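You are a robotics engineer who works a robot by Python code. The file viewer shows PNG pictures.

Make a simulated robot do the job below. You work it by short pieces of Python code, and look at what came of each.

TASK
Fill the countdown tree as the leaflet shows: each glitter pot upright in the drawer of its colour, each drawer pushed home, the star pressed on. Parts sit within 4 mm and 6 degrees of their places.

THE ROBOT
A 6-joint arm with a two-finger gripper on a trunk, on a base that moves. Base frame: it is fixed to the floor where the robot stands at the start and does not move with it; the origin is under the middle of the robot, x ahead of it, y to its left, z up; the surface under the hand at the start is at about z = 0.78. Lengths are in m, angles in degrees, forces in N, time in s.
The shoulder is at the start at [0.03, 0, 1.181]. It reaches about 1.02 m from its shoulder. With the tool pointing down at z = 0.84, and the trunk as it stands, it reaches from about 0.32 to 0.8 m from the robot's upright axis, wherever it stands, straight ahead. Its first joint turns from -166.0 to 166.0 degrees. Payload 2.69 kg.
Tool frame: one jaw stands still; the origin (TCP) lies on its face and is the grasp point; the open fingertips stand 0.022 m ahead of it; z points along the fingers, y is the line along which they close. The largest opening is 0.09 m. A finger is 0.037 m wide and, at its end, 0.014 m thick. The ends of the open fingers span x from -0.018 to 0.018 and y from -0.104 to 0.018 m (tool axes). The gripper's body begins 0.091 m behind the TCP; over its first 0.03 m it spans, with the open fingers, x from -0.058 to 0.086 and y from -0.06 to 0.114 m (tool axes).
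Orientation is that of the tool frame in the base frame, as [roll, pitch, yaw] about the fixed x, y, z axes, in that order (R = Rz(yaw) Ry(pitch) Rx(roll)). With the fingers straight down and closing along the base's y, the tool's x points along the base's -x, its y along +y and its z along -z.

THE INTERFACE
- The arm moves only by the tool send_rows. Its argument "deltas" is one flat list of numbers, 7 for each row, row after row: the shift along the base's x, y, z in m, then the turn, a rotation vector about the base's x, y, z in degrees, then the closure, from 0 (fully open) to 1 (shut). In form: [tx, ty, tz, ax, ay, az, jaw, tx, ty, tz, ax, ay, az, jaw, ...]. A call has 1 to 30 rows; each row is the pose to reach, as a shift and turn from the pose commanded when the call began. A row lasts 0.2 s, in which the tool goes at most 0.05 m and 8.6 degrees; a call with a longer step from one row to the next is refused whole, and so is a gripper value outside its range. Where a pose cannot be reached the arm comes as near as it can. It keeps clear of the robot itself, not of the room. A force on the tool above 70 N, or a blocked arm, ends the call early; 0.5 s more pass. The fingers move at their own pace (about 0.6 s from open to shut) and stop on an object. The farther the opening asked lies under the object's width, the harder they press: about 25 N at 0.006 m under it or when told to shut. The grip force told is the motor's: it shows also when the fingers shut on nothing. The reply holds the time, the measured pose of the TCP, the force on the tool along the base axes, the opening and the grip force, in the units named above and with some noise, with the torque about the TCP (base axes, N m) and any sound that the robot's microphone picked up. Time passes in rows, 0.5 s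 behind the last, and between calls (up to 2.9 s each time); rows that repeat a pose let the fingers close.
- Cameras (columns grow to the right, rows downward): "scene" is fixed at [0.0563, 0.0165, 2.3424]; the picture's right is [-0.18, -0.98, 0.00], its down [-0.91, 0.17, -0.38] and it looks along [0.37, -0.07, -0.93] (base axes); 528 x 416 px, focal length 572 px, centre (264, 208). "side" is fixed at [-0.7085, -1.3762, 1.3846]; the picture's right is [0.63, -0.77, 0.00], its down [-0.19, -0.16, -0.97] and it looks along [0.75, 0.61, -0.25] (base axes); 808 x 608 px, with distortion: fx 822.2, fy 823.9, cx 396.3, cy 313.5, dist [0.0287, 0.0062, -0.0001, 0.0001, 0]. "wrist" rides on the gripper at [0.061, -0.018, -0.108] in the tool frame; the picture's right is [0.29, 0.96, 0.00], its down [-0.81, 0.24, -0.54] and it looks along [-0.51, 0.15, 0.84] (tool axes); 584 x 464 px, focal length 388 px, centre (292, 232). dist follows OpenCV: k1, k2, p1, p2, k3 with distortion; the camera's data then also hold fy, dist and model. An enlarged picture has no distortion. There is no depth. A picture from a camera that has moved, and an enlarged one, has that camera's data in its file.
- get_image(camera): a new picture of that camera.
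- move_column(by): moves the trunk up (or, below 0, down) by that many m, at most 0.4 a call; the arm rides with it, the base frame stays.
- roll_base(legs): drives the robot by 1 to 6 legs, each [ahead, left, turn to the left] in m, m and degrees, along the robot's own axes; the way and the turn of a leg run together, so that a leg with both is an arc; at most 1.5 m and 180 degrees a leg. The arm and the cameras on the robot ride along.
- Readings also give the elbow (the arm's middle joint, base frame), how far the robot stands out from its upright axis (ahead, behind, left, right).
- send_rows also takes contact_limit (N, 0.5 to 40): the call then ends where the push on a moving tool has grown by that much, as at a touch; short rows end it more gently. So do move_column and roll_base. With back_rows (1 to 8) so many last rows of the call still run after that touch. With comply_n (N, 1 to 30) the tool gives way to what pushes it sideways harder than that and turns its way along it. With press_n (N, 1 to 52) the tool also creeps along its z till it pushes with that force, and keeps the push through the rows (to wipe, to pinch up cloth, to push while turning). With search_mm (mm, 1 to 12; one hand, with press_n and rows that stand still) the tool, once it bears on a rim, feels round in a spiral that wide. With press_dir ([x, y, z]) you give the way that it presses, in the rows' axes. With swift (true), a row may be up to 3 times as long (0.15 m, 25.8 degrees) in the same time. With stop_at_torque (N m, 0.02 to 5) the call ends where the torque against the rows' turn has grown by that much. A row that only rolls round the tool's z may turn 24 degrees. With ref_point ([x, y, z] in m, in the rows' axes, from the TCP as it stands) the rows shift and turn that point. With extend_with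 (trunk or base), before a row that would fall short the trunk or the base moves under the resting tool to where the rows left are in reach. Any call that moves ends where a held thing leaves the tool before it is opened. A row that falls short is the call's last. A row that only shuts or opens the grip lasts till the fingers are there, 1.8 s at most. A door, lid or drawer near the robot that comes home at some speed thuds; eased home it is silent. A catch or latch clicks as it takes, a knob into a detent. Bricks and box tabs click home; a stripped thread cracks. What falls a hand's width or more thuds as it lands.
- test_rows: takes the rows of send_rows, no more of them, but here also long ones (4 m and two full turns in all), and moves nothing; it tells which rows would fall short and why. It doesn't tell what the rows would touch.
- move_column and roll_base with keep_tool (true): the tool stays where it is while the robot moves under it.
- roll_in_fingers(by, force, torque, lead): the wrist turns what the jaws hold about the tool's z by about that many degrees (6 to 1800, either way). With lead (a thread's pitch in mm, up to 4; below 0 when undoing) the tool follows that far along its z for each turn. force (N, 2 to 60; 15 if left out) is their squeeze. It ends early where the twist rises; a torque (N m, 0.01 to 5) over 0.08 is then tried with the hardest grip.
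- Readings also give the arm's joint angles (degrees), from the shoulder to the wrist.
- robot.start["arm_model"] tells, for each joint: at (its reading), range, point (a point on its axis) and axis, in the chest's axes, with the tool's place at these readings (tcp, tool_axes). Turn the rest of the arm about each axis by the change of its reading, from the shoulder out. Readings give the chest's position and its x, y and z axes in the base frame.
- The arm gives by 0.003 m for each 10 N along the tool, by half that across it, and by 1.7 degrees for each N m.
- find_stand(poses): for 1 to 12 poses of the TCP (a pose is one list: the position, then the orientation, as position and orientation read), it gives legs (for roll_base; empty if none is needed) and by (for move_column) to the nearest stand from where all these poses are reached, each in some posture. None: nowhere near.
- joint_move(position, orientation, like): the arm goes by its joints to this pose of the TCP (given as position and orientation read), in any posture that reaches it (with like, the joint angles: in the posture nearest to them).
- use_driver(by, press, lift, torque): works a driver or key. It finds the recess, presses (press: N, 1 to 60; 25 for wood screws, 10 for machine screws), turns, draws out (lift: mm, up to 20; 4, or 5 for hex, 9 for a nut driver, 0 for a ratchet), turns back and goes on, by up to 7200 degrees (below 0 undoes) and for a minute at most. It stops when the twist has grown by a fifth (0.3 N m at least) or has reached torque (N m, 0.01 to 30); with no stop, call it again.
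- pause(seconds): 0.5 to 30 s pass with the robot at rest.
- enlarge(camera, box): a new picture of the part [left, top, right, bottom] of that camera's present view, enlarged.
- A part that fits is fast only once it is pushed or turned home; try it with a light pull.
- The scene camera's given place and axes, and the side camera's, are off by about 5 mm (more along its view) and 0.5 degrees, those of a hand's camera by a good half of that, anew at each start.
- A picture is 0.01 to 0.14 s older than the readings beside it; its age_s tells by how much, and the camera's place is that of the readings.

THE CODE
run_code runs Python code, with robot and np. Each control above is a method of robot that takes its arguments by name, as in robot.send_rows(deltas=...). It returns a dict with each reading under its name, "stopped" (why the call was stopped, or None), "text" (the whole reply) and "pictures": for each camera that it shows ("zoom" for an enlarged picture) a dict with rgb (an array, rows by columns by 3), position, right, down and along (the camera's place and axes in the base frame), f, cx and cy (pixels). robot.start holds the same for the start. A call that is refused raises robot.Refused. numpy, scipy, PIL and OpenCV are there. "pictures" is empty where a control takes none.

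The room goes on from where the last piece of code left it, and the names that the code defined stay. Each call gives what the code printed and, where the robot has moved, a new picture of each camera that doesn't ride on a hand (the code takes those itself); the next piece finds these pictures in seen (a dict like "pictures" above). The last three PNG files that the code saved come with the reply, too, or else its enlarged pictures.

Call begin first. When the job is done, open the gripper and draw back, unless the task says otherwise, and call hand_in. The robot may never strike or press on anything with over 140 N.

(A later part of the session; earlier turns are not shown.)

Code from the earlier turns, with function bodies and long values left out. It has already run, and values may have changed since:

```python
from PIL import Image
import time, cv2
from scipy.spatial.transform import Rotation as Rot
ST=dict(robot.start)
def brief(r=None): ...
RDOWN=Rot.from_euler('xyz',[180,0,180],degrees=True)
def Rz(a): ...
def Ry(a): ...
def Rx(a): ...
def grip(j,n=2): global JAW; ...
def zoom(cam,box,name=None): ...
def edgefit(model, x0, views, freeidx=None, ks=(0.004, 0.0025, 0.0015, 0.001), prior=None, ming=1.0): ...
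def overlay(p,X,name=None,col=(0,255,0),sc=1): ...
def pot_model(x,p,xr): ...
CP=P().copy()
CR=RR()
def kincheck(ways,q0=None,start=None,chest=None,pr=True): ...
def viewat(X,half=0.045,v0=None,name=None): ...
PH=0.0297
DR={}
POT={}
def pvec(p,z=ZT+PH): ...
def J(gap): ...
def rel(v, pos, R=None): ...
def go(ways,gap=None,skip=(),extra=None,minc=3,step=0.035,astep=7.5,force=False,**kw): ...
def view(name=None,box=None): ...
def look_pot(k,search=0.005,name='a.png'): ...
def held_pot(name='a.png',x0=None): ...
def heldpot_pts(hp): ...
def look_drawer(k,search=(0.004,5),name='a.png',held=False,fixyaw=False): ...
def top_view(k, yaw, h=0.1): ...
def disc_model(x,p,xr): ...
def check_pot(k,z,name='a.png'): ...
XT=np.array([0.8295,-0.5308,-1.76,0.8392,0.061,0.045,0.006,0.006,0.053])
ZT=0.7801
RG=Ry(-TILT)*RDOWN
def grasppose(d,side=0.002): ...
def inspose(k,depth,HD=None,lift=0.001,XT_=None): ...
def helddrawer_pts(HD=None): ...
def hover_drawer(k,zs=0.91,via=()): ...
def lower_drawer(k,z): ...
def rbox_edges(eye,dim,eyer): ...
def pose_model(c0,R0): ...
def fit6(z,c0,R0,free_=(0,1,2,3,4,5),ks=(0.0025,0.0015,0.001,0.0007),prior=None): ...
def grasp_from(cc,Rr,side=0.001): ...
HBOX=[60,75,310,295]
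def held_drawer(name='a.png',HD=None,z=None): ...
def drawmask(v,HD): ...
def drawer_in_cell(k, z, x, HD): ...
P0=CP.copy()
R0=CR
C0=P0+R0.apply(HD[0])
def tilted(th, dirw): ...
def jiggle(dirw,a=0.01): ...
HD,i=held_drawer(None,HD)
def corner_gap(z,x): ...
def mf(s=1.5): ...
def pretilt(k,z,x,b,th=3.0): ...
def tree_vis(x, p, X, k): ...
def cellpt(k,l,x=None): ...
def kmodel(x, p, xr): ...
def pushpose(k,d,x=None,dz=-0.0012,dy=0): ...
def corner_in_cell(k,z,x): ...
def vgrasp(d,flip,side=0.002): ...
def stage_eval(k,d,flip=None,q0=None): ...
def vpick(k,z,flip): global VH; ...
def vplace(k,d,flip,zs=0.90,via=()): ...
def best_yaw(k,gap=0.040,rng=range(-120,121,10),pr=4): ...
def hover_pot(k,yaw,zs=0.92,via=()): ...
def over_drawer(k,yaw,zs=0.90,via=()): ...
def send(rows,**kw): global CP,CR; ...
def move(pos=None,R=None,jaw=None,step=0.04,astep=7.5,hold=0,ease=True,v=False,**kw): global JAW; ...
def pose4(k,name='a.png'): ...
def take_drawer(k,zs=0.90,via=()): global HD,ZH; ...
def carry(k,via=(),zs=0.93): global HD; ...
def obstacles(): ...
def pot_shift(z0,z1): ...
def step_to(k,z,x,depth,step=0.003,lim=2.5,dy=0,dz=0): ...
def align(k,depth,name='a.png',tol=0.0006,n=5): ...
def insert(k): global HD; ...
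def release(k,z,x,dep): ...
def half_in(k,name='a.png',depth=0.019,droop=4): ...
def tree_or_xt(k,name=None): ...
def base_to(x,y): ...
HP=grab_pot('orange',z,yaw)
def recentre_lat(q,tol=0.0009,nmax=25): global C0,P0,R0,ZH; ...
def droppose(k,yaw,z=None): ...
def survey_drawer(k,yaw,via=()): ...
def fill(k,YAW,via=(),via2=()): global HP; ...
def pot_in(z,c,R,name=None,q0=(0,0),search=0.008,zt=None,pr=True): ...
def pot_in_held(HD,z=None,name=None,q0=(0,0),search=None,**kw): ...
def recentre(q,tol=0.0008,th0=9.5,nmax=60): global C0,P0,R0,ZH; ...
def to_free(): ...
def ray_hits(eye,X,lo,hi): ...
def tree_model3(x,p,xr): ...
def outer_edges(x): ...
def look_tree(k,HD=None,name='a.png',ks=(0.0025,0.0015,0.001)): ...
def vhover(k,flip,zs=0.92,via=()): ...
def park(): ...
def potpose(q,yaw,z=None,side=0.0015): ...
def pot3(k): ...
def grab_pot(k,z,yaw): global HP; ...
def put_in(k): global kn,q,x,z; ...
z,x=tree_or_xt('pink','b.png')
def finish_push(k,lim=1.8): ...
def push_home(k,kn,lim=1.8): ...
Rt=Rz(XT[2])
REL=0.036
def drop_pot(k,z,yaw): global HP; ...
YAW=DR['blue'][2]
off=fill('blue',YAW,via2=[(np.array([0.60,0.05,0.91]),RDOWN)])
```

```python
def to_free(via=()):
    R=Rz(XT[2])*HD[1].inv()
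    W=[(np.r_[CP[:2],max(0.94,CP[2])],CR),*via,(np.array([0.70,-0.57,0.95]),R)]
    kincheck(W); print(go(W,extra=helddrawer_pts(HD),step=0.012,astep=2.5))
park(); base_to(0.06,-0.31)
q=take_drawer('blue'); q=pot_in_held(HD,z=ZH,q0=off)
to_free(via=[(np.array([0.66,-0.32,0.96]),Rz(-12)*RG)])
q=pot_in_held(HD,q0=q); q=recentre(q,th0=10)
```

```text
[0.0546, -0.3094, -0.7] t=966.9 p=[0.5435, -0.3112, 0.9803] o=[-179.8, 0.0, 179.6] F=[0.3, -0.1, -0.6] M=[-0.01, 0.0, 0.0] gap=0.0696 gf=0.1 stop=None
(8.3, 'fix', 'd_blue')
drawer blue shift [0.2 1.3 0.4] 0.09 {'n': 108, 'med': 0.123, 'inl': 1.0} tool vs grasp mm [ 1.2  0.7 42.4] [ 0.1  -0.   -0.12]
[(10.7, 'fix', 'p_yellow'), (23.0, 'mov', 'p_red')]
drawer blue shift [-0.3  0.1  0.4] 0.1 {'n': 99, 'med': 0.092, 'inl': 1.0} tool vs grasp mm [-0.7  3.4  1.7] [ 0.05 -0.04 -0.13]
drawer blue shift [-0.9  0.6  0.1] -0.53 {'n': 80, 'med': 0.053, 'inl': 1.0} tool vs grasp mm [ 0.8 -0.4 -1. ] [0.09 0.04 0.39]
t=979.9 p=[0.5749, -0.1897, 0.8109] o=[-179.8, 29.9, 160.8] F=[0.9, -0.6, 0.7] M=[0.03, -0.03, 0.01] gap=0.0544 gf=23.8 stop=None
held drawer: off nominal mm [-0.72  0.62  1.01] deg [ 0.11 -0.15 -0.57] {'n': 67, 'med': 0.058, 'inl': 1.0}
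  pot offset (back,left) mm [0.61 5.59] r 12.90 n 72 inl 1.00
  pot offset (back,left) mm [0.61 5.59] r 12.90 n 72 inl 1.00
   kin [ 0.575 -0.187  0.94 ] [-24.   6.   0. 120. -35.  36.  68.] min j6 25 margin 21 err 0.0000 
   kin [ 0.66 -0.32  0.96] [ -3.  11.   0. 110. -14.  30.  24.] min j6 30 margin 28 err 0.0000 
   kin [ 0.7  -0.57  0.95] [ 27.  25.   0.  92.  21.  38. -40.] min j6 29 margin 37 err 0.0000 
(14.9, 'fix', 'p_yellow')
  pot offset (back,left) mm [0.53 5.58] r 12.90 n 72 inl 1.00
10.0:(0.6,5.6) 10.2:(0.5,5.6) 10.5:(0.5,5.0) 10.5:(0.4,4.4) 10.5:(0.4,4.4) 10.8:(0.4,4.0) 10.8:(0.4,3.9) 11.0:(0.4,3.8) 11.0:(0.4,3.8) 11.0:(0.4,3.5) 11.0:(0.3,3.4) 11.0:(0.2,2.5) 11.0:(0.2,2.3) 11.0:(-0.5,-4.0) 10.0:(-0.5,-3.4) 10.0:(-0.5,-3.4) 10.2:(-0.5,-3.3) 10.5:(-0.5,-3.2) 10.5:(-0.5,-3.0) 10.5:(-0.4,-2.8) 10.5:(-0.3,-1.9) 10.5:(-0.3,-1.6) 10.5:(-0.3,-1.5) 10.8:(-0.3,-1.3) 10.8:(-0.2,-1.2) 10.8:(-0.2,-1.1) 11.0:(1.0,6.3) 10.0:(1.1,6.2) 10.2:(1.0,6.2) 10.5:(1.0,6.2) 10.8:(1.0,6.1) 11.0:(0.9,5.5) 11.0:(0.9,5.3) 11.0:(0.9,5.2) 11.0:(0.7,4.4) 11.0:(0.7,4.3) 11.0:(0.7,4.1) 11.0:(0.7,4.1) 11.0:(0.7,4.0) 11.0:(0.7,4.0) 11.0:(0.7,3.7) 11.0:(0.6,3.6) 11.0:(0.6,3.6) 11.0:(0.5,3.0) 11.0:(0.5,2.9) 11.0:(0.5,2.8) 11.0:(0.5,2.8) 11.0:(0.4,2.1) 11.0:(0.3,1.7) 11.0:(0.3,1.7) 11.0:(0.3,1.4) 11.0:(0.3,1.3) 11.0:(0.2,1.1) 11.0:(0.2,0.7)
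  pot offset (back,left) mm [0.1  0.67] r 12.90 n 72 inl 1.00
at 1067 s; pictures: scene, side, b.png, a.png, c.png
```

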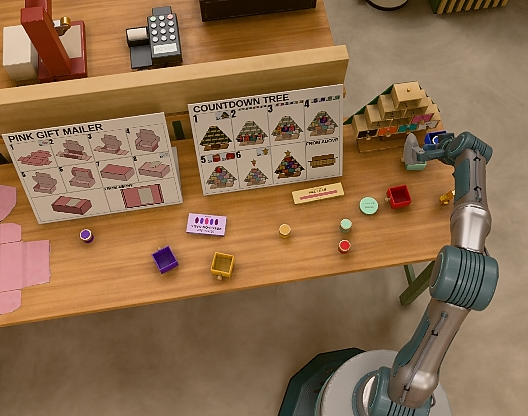

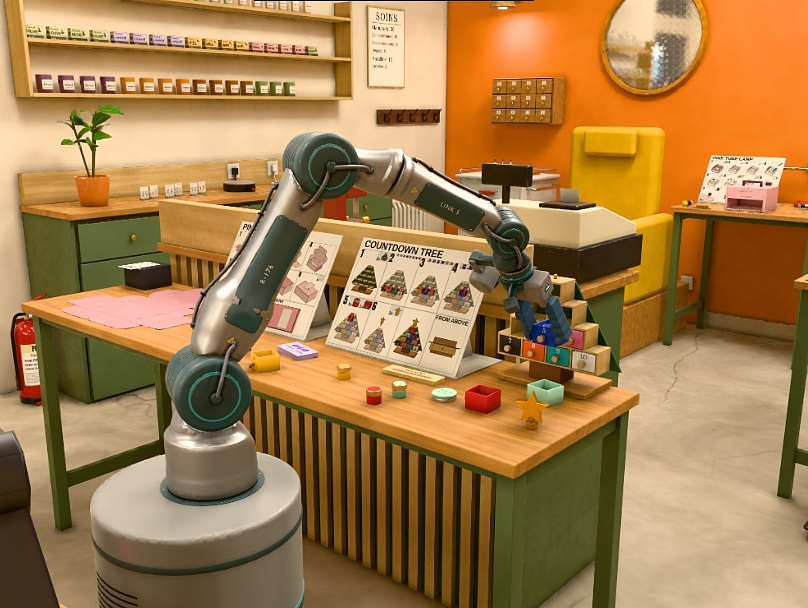

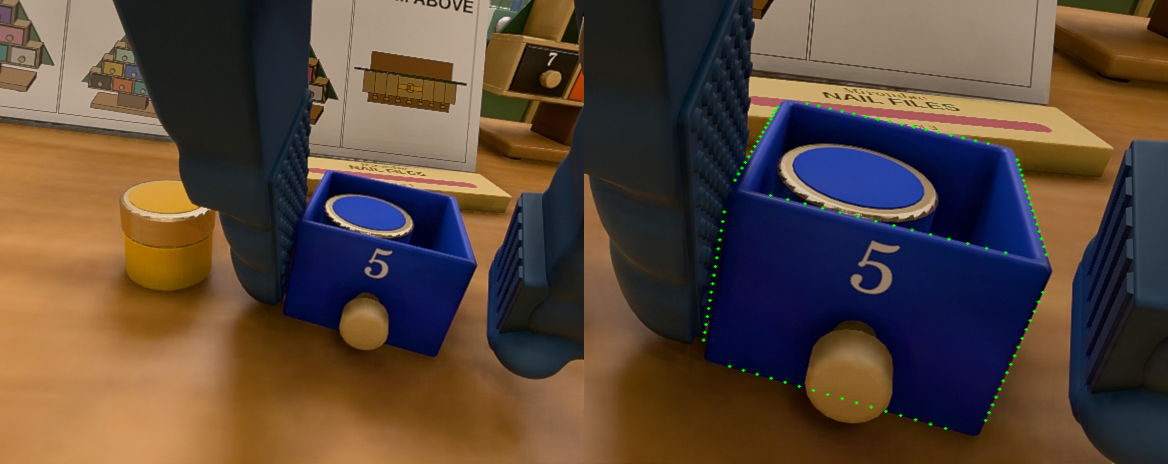

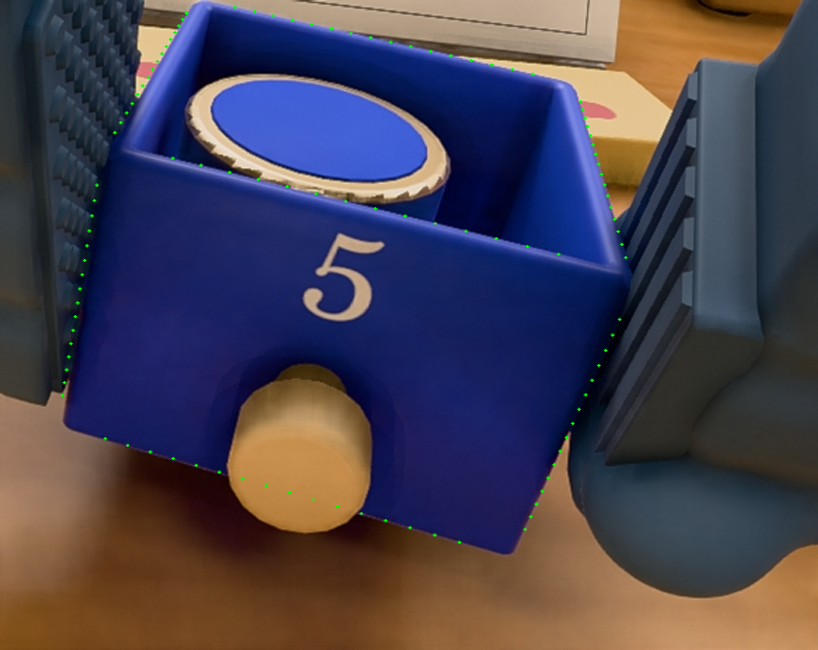

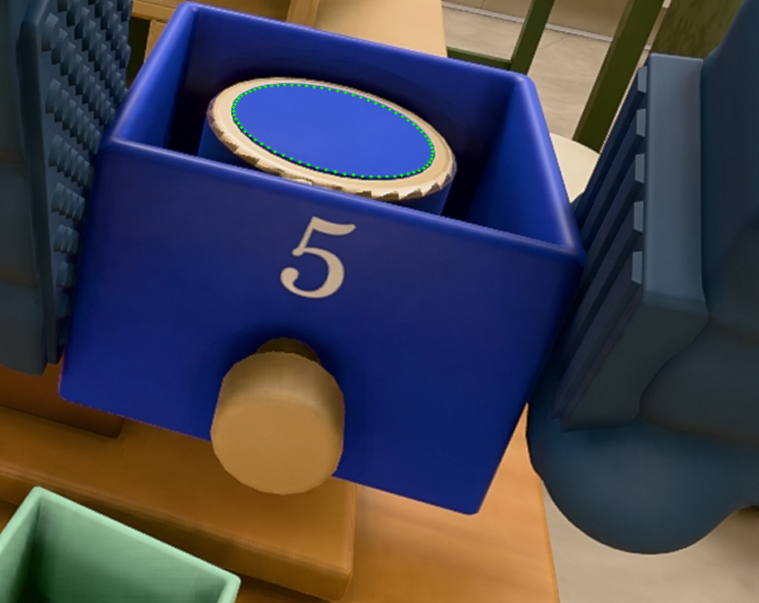

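```python
def recentre(q,tol=0.001,th0=9.75,nmax=70):
    global P0,R0,C0,ZH
    P0=CP.copy(); R0=CR; C0=P0+R0.apply(HD[0]); th=th0; last=None; log=[]; amp=0.014
    for n in range(nmax):
        if np.linalg.norm(q)<tol: break
        d=(R0*HD[1]).apply(np.r_[-q,0]); d[2]=0; d/=np.linalg.norm(d)
        if last is not None and d@last>0.95: d=last
        if last is not None and d@last<0: th=th0; amp=0.014
        go([tilted(th,d)],extra=helddrawer_pts(HD),step=0.002,astep=1.0); last=d; jiggle(d,amp)
        q2=pot_in_held(HD,q0=q,pr=False); s=np.linalg.norm(q2-q); q=q2; log.append('(%.1f,%.1f)'%(*(q*1000),))
        if s<0.00012:
            if th<10.2: th+=0.25
            else: amp=min(0.02,amp+0.001)
        if s>0.001: th-=0.5
    print(' '.join(log),'th',th,'amp',amp)
    go([(P0,R0)],extra=helddrawer_pts(HD),step=0.002,astep=1.0)
    ZH=view(box=HBOX); return pot_in_held(HD,z=ZH,q0=q,name='c.png')
XT[:4]=[0.8298,-0.5307,-1.62,0.8391]
put_in('blue')
```

```text
kin [ 0.7   -0.57   0.936] [ 27.  25.   0.  93.  22.  36. -41.] min j6 36 margin 54 err 0.0000 
   kin [ 0.73  -0.502  0.936] [ 19.  25.   0.  93.  16.  34. -30.] min j6 34 margin 54 err 0.0000 
(42.6, 'held', 'tk12')
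  pot offset (back,left) mm [0.15 0.65] r 12.90 n 72 inl 1.00
(6.0, 'held', 'tree1')
  pot shift since the grasp mm [0. 0.] score 0.94
tree vs XT mm [-1.3  0.1  1. ] yaw 0.03 {'n': 118, 'med': 0.05, 'inl': 1.0} tp-CP [ 0.2 -1.2  1.9]
  back face in cell mm [-4.55 -1.35  1.7 ] deg [ 0.23  0.08 -0.15]
tree vs XT mm [-0.2  1.  -0. ] yaw 0.09 {'n': 117, 'med': 0.07, 'inl': 1.0} tp-CP [ 0.8 -0.2  1.4]
  back face in cell mm [-4.47  0.56  1.56] deg [ 0.28  0.03 -0.12]
STOP: stopped in row 8: the force on the tool changed by as much a
tree vs XT mm [-0.4 -0.2  1.4] yaw 0.10 {'n': 114, 'med': 0.096, 'inl': 1.0} tp-CP [ 0.1  0.1 -0.4]
  back face in cell mm [4.36 0.99 0.4 ] deg [ 0.32  0.06 -0.21]
  mean force [0.29, -0.74, -0.23]
  finger corner to face mm -18.8
  final depth 20.7 [(2.6, 'fix', 'tree1'), (6.5, 'mov', 'tk12'), (6.6, 'mov', 'tree1')]
tree vs XT mm [ 0.2 -0.1  0.9] yaw 0.12 {'n': 132, 'med': 0.09, 'inl': 1.0} tp-CP [-0.3 -0.1 -1. ]
  back face in cell mm [19.61  0.09  0.95] deg [ 0.31  0.06 -0.16]
  finger corner to face mm -3.6
  mean force [-0.11, 0.03, -0.44]
(39.2, 'fix', 'tk11')
tree vs XT mm [-1.   0.2  0. ] yaw -0.02 {'n': 137, 'med': 0.075, 'inl': 1.0} tp-CP [-1.5  0.5 -1.5]
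  half in: knob face mm [-49.1  -0.8  -2. ] deg [-0.  -3.6  0.5] {'n': 80, 'med': 0.054, 'inl': 0.99}
  pot offset mm [0.6 0.7] {'n': 60, 'med': 0.06, 'inl': 1.0}
(45.8, 'fix', 'tk11')
tree vs XT mm [-0.7  0.9  1. ] yaw -0.15 {'n': 91, 'med': 0.087, 'inl': 1.0} tp-CP [-0.4  0.4 -2.5]
  corner vs knob axis mm [-60.7  -0.6  -7.4]
tree vs XT mm [0.1 1.  0.3] yaw 0.12 {'n': 102, 'med': 0.085, 'inl': 1.0} tp-CP [ 1.   0.6 -1.7]
  corner vs knob axis mm [-32.5   0.4   3. ]
tree vs XT mm [-0.6 -0.2  0.7] yaw 0.24 {'n': 102, 'med': 0.118, 'inl': 1.0} tp-CP [-1.8 -0.1 -0.7]
  corner vs knob axis mm [-20.    0.6   1.5]
STOP: stopped in row 14: the force on the tool changed by as much 
t=1108.2 p=[0.7877, -0.5348, 0.9115] o=[-179.6, 30.1, 178.7] F=[-0.4, 0.0, 0.4] M=[0.0, 0.0, -0.01] gap=0.0135 gf=0.1 stop=stopped in row 14: the force on the tool changed by as much as was asked; the commanded pose now lies on the row's line, as far along as the tool got
tree vs XT mm [ 0.1 -0.6  0.8] yaw 0.13 {'n': 106, 'med': 0.075, 'inl': 1.0} tp-CP [-0.  0.  0.]
  corner vs knob axis mm [-13.8  -0.5   0.9]
  mean force [-0.88, 0.34, 0.18]
tree vs XT mm [ 0.1  0.4 -0.1] yaw 0.07 {'n': 147, 'med': 0.105, 'inl': 0.95} tp-CP [-0.2  2.1 -0.2]
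felt the back: True
at 1115 s; pictures: scene, side, b.png, c.png, a.png
```

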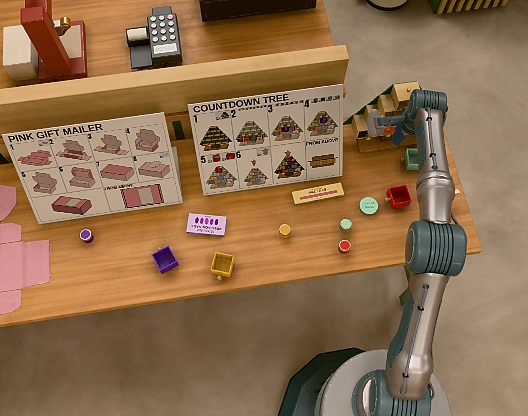

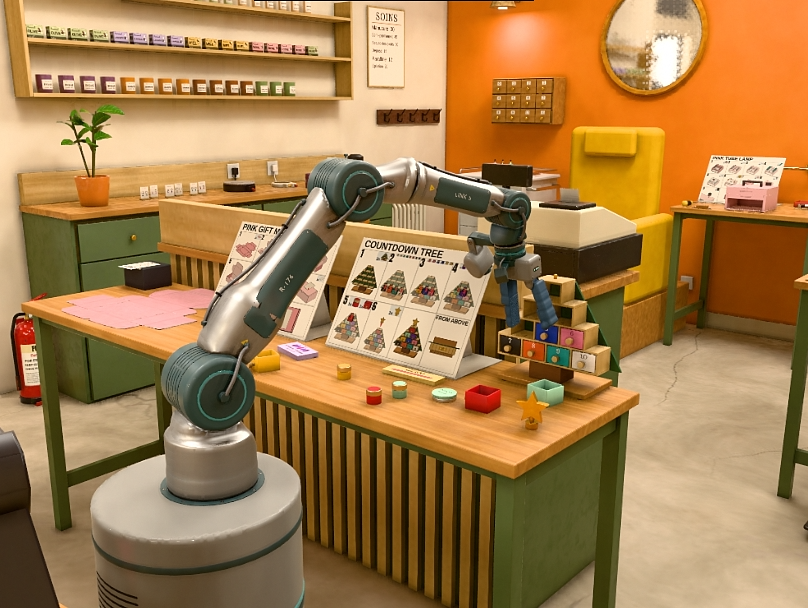

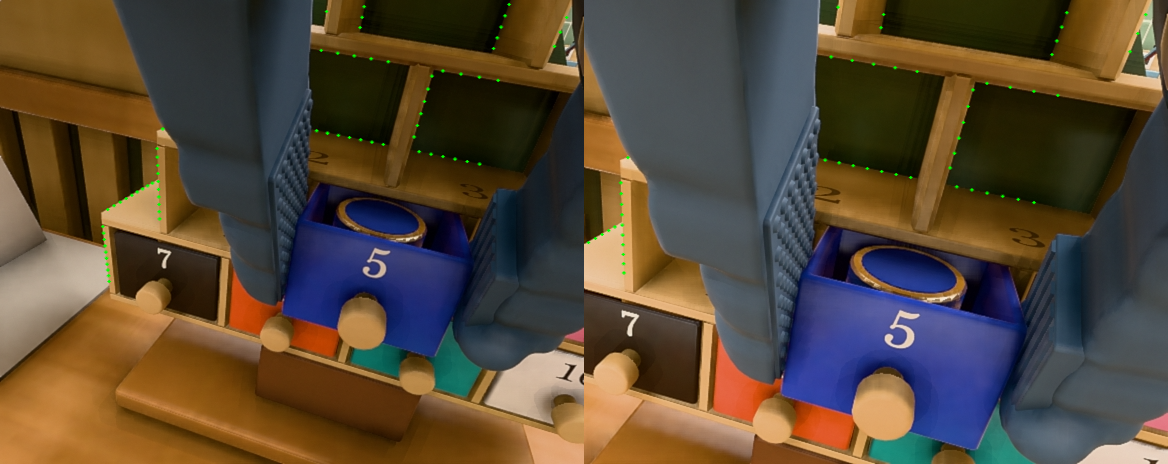

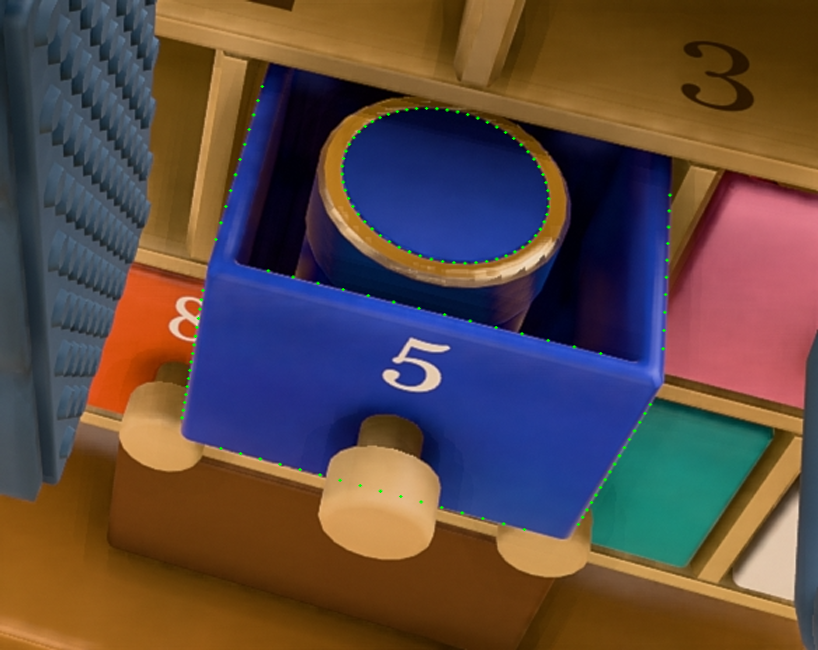

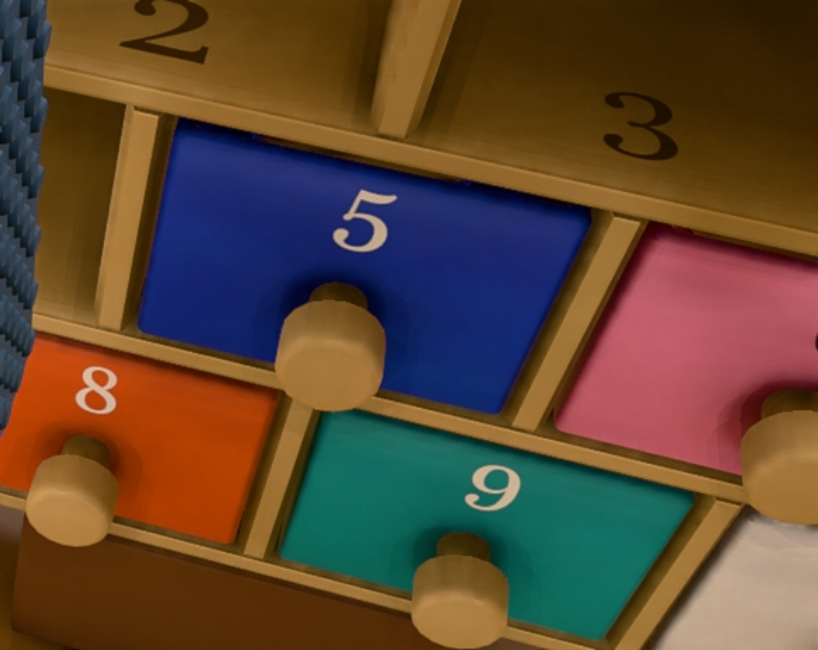

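```python
REL=0.0335
print(stage_eval('yellow',DR['yellow']))
park()
survey_drawer('yellow',DR['yellow'][2]); YAW=DR['yellow'][2]
off=fill('yellow',YAW)
```

```text
((50.9, 'held', 'presson'), (99,), array([-54.,  33.,   0., 102., -43.,  46., 107.]), 3.627273106448496e-08)
(47.2, 'fix', 'd_yellow')
drawer yellow [  0.5288   0.0454 -23.0431] {'n': 64, 'med': 0.13, 'inl': 1.0} moved [-0.0019 -0.0006 -0.0925] tp-CP [-0.0011  0.0006 -0.0007] in tool [ 0.0154 -0.0352  0.0744]
   0 (59.7, 'mov', 'files')
(14.1, 'fix', 'p_yellow')
pot yellow [ 0.5971 -0.1454] {'n': 82, 'med': 0.055, 'inl': 0.99} moved [ 0.0003 -0.0006] tp-CP [-0.0001  0.0011  0.001 ] in tool [-0.0005 -0.0188  0.0371]
pot yellow [ 0.596  -0.1445] {'n': 80, 'med': 0.151, 'inl': 0.99} moved [-0.0011  0.0009] tp-CP [-0.0013  0.0025 -0.001 ] in tool [-0.0001 -0.0182  0.0001]
   free-height fit in tool [-0.0007 -0.0183  0.0011] {'n': 80, 'med': 0.095, 'inl': 1.0}
t=1135.5 p=[0.5963, -0.127, 0.8105] o=[-179.8, -0.2, 179.7] F=[-0.9, 0.7, -0.2] M=[0.01, 0.0, 0.01] gap=0.0314 gf=11.5 stop=None
held pot [-0.0028 -0.0149  0.0052  3.8183  1.2707] {'n': 56, 'med': 0.147, 'inl': 0.96}
(10.5, 'held', 'd_yellow')
drawer yellow [  0.5289   0.0458 -23.0431] {'n': 47, 'med': 0.074, 'inl': 1.0} moved [0.0002 0.0003 0.    ] tp-CP [-0.002   0.0029 -0.0008] in tool [-0.0061 -0.0179  0.0446]
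held pot [-0.0029 -0.0149  0.0052  3.8539  1.262 ] {'n': 56, 'med': 0.148, 'inl': 0.98}
Traceback (most recent call last):
  File "code90", line 5, in <module>
    off=fill('yellow',YAW)
  File "code74", line 12, in fill
    z=over_drawer(k,YAW,via=via2); return drop_pot(k,z,YAW)
                                          ~~~~~~~~^^^^^^^^^
  File "code87", line 5, in drop_pot
    if abs(HP[2]-0.002)>0.0025 or np.abs(HP[3:]).max()>3: raise RuntimeError('pot slipped')
                                                          ^^^^^^^^^^^^^^^^^^^^^^^^^^^^^^^^^
RuntimeError: pot slipped
at 1142 s; pictures: scene, side, c.png, a.png, b.png
```

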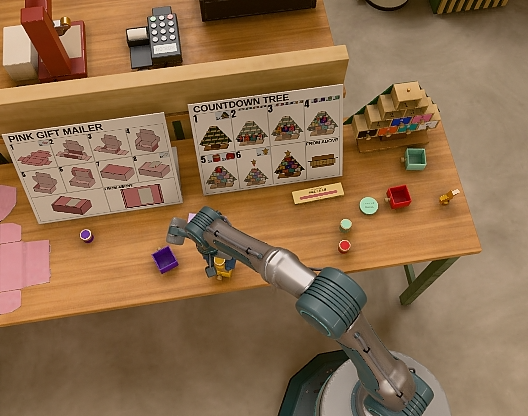

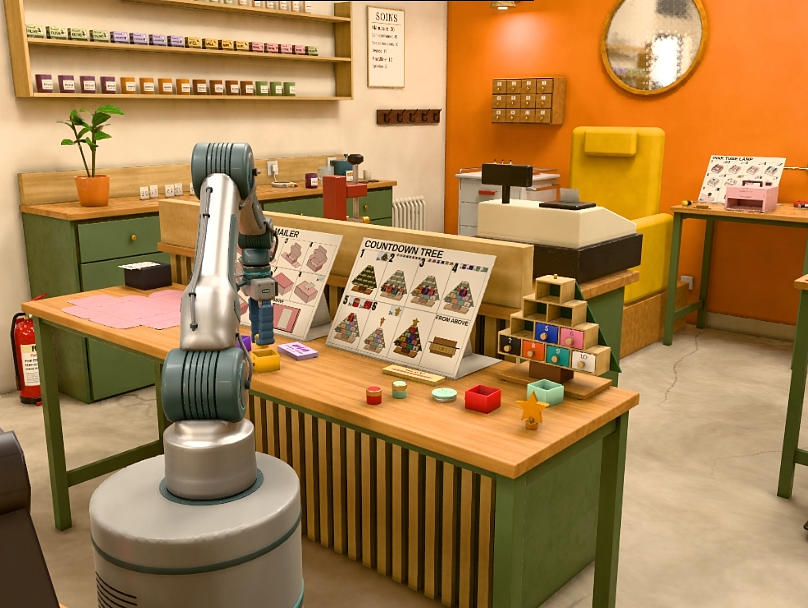

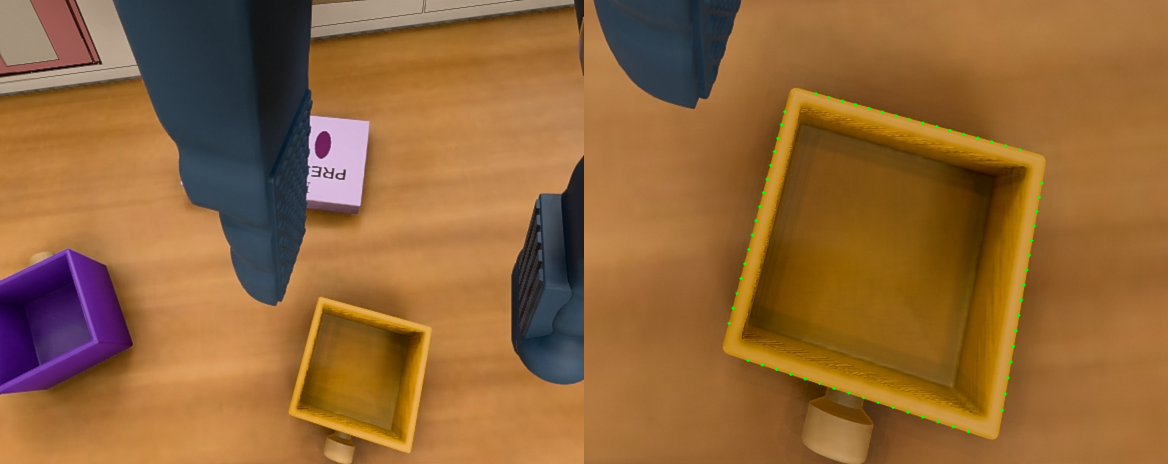

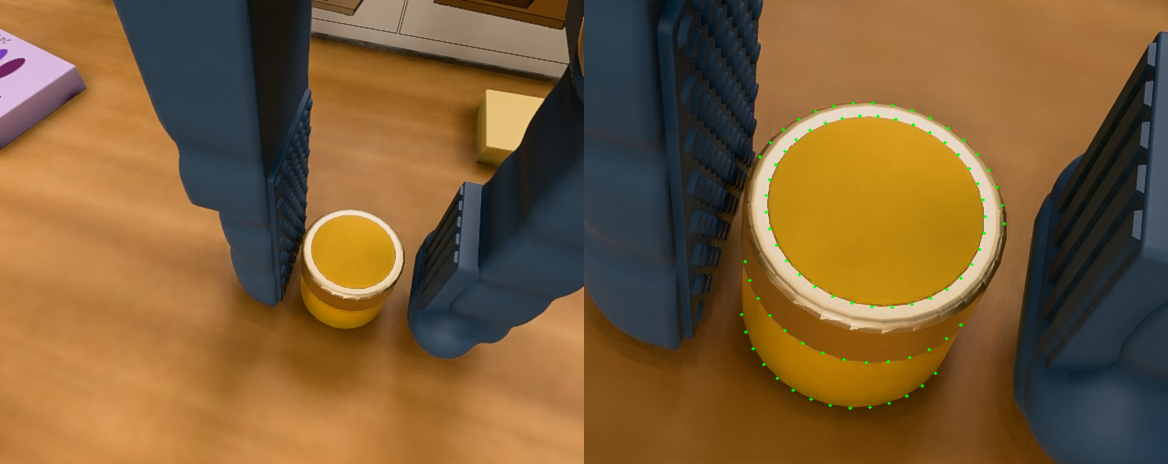

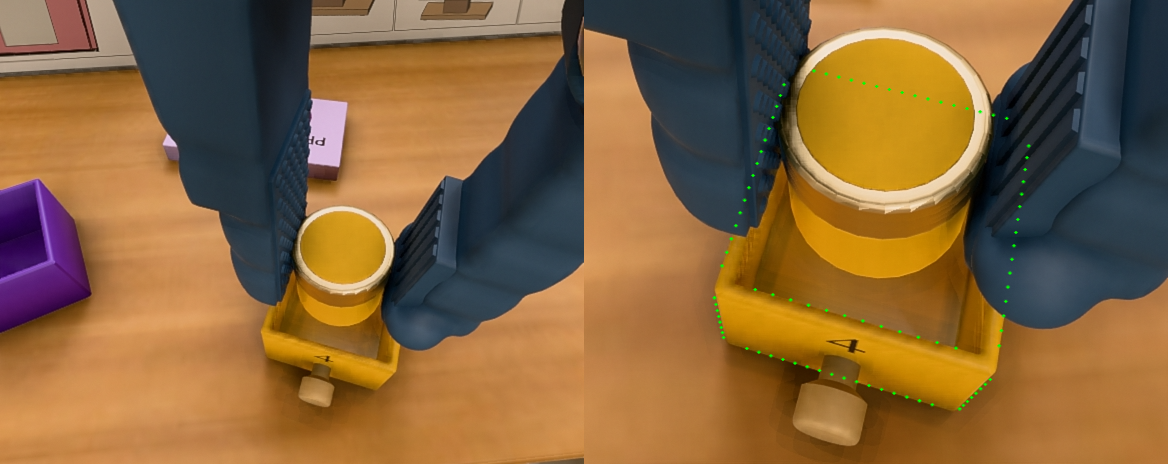

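```python
def held_pot(name='a.png',x0=None):
    z=view(box=[150,115,310,275])
    def model(x,p,xr):
        loc=dict(p); Rl=z['tR']*Rot.from_euler('xy',x[3:5],degrees=True)*Rx(180); c=z['tp']+z['tR'].apply(x[:3])
        Rr=z['tR']*Rot.from_euler('xy',xr[3:5],degrees=True)*Rx(180); cr=z['tp']+z['tR'].apply(xr[:3])
        loc['position']=Rr.inv().apply(p['position']-cr); pv_=pvec([0,0],0)
        X,T=pot_model(pv_,loc,pv_); return Rl.apply(X)+c,Rl.apply(T)
    res=[]
    for s in [[xx,-0.0154,zz,0,0] for xx in (-0.0015,0,0.0015) for zz in (0,0.002,0.004)]:
        x,i=edgefit(model,s,[z],ks=(0.0012,0.0007)); res.append((i['n']*i['inl']/(1+i['med']),tuple(x),tuple(i.items())))
    b=max(res); x=np.array(b[1])
    if name: Image.fromarray(overlay(z,model(x,z,x)[0])[::-1,::-1]).save(name)
    print('held pot',x,dict(b[2])); return x
HP=held_pot('c.png')
z=look_drawer('yellow',held=True,fixyaw=True,name='b.png')
off=drop_pot('yellow',z,YAW)
```

```text
held pot [-0.0006 -0.0148 -0.0003  3.8181 -0.0381] {'n': 68, 'med': 0.078, 'inl': 1.0}
drawer yellow [  0.5289   0.0457 -23.0431] {'n': 47, 'med': 0.07, 'inl': 1.0} moved [-0. -0.  0.] tp-CP [-0.002   0.0029 -0.0007] in tool [-0.0061 -0.018   0.0447]
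held pot [-0.0005 -0.0148 -0.0004  3.8341 -0.0617] {'n': 68, 'med': 0.072, 'inl': 1.0}
Traceback (most recent call last):
  File "code91", line 16, in <module>
    off=drop_pot('yellow',z,YAW)
  File "code87", line 5, in drop_pot
    if abs(HP[2]-0.002)>0.0025 or np.abs(HP[3:]).max()>3: raise RuntimeError('pot slipped')
                                                          ^^^^^^^^^^^^^^^^^^^^^^^^^^^^^^^^^
RuntimeError: pot slipped
at 1143 s; pictures: scene, side, c.png, b.png
```

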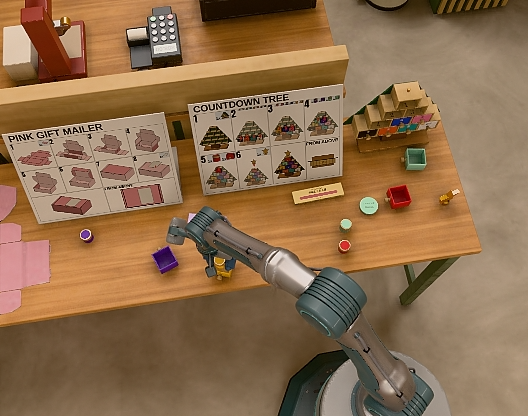

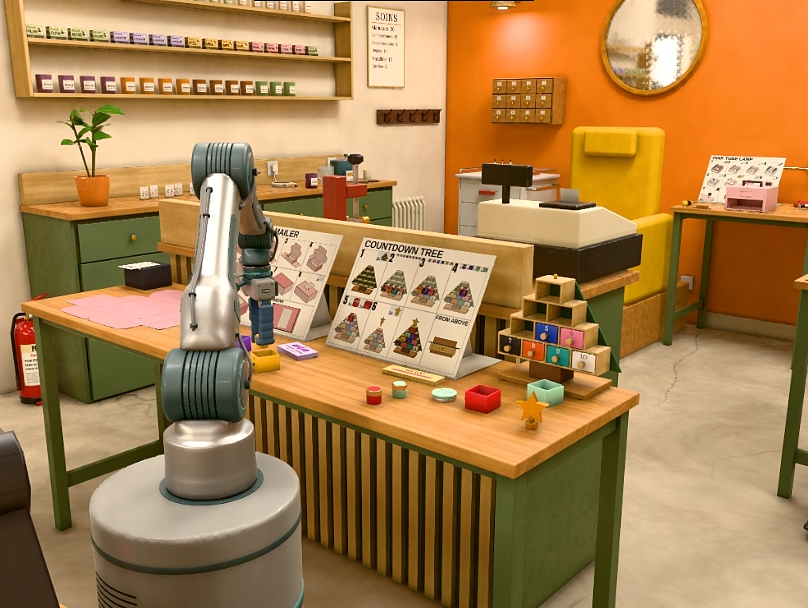

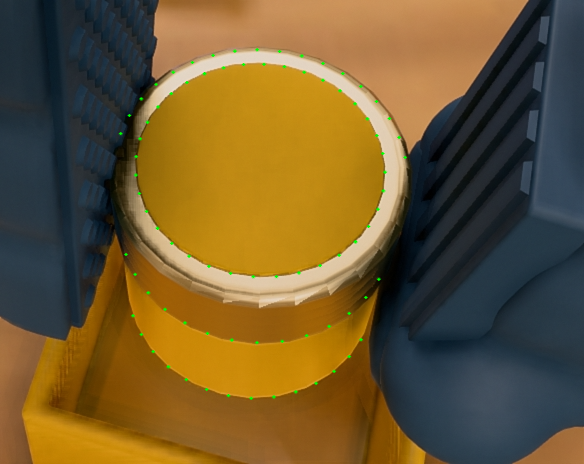

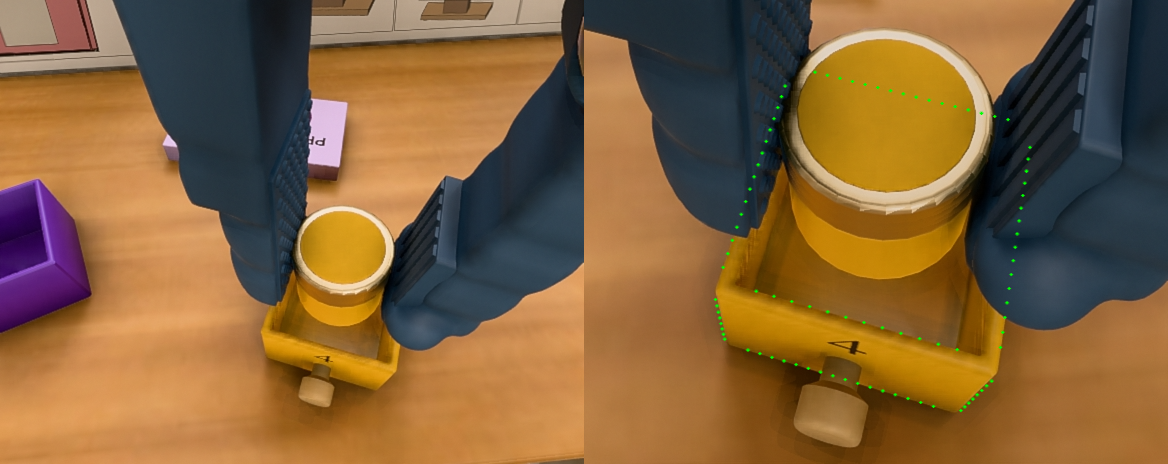

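```python
def setdown_pot(k,xy,yaw):
    p,R=potpose(xy,yaw,z=ZT+PH+HP[2]+0.005,side=0)
    print(go([(np.r_[CP[:2],0.885],CR),(np.r_[p[:2],0.885],R),(p,R)],extra=heldpot_pts(HP),step=0.02))
    move(CP+[0,0,-0.008],step=0.001,ease=False,contact_limit=1.8,v=True)
    grip(J(0.035),2); grip(J(0.040),2); POT[k]=np.array(xy,float)
    move(CP+R.apply([0,0.002,0]),step=0.002); move(CP+[0,0,0.03],step=0.006)
    return look_pot(k,0.006)
z=setdown_pot('yellow',[0.56,-0.07],YAW)
HP=grab_pot('yellow',z,YAW)
assert np.abs(HP[3:]).max()<2
z=over_drawer('yellow',YAW); off=drop_pot('yellow',z,YAW)
```

```text
(5.0, 'held', 'table')
STOP: stopped in row 8: the force on the tool changed by as much a
t=1149.6 p=[0.5642, -0.0551, 0.8093] o=[-179.7, -0.1, 156.8] F=[0.8, -0.4, 1.0] M=[0.03, 0.0, 0.0] gap=0.0314 gf=11.5 stop=stopped in row 8: the force on the tool changed by as much as was asked; the commanded pose now lies on the row's line, as far along as the tool got
pot yellow [ 0.5596 -0.0675] {'n': 82, 'med': 0.065, 'inl': 1.0} moved [-0.0004  0.0025] tp-CP [-0.0007  0.0013 -0.0011] in tool [-0.0005 -0.0174  0.0292]
pot yellow [ 0.5596 -0.0694] {'n': 80, 'med': 0.067, 'inl': 1.0} moved [-0.     -0.0019] tp-CP [-0.0009 -0.0005  0.0009] in tool [-0.0002 -0.0178  0.0041]
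   free-height fit in tool [-0.0002 -0.0178  0.0038] {'n': 80, 'med': 0.07, 'inl': 1.0}
pot yellow [ 0.5598 -0.0697] {'n': 76, 'med': 0.081, 'inl': 1.0} moved [ 0.0002 -0.0003] tp-CP [-0.0011 -0.0009  0.0006] in tool [-0.0003 -0.0166  0.0018]
   free-height fit in tool [-0.0005 -0.0166  0.0019] {'n': 76, 'med': 0.074, 'inl': 1.0}
t=1160.2 p=[0.565, -0.0528, 0.8102] o=[-179.7, 0.0, 156.8] F=[-0.5, -0.3, -0.3] M=[-0.01, -0.02, -0.02] gap=0.0317 gf=11.6 stop=None
held pot [-0.0001 -0.0153  0.0012  0.1471  0.1689] {'n': 69, 'med': 0.06, 'inl': 1.0}
(14.5, 'held', 'd_yellow')
drawer yellow [  0.528    0.0452 -23.0431] {'n': 52, 'med': 0.06, 'inl': 1.0} moved [-0.0009 -0.0005  0.    ] tp-CP [-0.0011  0.0003 -0.0017] in tool [-0.001  -0.0176  0.0437]
held pot [-0.0002 -0.0153  0.0014  0.1439  0.2162] {'n': 69, 'med': 0.064, 'inl': 1.0}
drawer yellow [  0.5294   0.0451 -23.0431] {'n': 47, 'med': 0.154, 'inl': 0.98} moved [ 0.0015 -0.0001  0.    ] tp-CP [-0.0008 -0.0002 -0.0005] in tool [-0.0013 -0.0162  0.0246]
t=1169.4 p=[0.5347, 0.0607, 0.8413] o=[-179.9, -0.2, 156.8] F=[0.0, -0.4, 0.3] M=[-0.02, -0.01, -0.01] gap=0.0328 gf=0.1 stop=None
drawer yellow [  0.5315   0.0487 -22.4611] {'n': 64, 'med': 0.143, 'inl': 1.0} moved [0.0021 0.0036 0.582 ] tp-CP [-0.0014 -0.0012 -0.0012] in tool [ 0.0142 -0.0282  0.0635]
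pot in drawer yellow offset mm [-1.   1.6] {'n': 72, 'med': 0.111, 'inl': 0.93}
at 1173 s; pictures: scene, side, b.png, a.png
```

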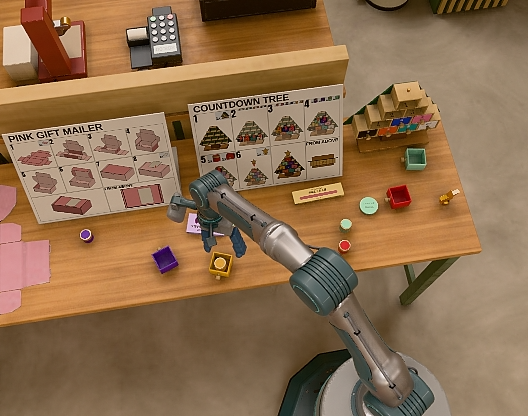

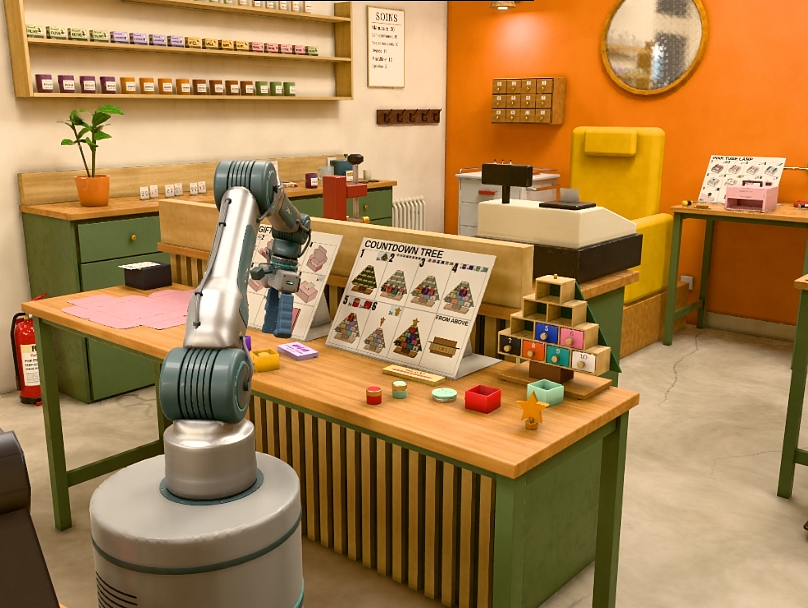

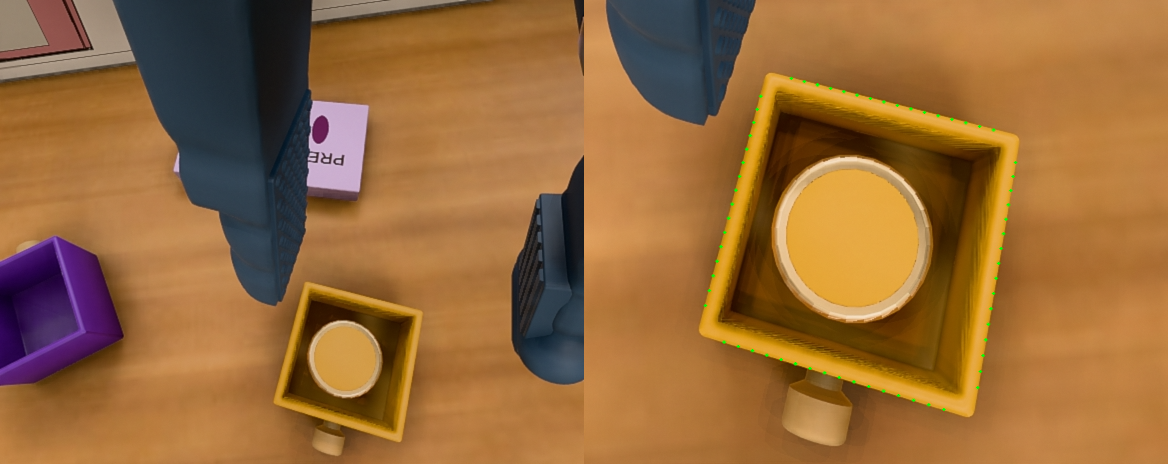

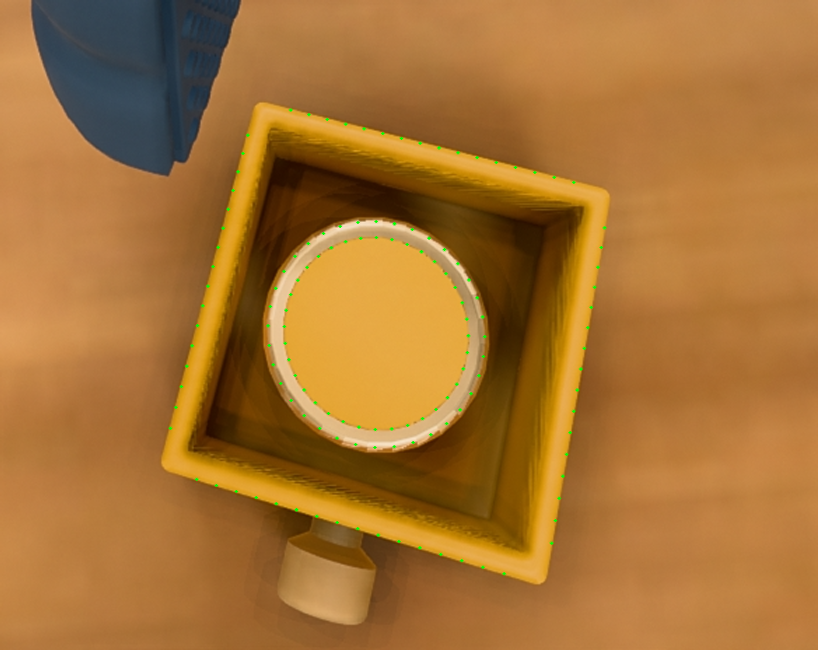

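```python
q=take_drawer('yellow'); q=pot_in_held(HD,z=ZH,q0=off)
to_free(via=[(np.array([0.66,-0.30,0.96]),Rz(-12)*RG)])
q=pot_in_held(HD,q0=q)
if np.linalg.norm(q)>0.0012: q=recentre(q)
```

```text
(8.3, 'fix', 'd_yellow')
drawer yellow shift [-0.7  0.6  0.6] 0.01 {'n': 108, 'med': 0.094, 'inl': 1.0} tool vs grasp mm [-0.1 -0.1 42.3] [-0.07 -0.03 -0.04]
[(62.5, 'hous', 'd_purple'), (72.6, 'fix', 'd_purple')]
drawer yellow shift [ 0.3 -0.3 -0.9] -0.02 {'n': 103, 'med': 0.051, 'inl': 1.0} tool vs grasp mm [-0.3  3.9  0.3] [ 0.02 -0.08 -0.11]
drawer yellow shift [-2.2  1.8 -0.6] -0.26 {'n': 82, 'med': 0.052, 'inl': 1.0} tool vs grasp mm [ 0.7  0.4 -0.7] [-0.02 -0.08  0.21]
t=1185.8 p=[0.5201, 0.085, 0.8111] o=[179.9, 30.0, 157.4] F=[0.1, 0.3, 0.7] M=[0.02, 0.03, 0.02] gap=0.054 gf=24.7 stop=None
held drawer: off nominal mm [-0.61  0.77  1.14] deg [-0.37 -0.09 -0.45] {'n': 66, 'med': 0.058, 'inl': 0.98}
  pot offset (back,left) mm [-0.64  1.25] r 13.09 n 72 inl 1.00
  pot offset (back,left) mm [-0.65  1.25] r 13.10 n 72 inl 1.00
   kin [0.52  0.084 0.94 ] [-54.  24.   0.  95. -35.  58.  94.] min j6 48 margin 46 err 0.0000 
   kin [ 0.66 -0.3   0.96] [ -5.  11.   0. 110. -16.  31.  28.] min j6 31 margin 34 err 0.0000 
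   kin [ 0.7  -0.57  0.95] [ 27.  25.   0.  92.  22.  38. -40.] min j6 29 margin 37 err 0.0000 
(30.5, 'held', 'table')
  pot offset (back,left) mm [-0.75  1.22] r 13.06 n 72 inl 1.00
(-0.5,1.0) (-0.5,0.9) (-0.4,0.8) th 10.0 amp 0.014
  pot offset (back,left) mm [-0.48  0.76] r 13.08 n 72 inl 1.00
at 1218 s; pictures: scene, side, b.png, a.png, c.png
```

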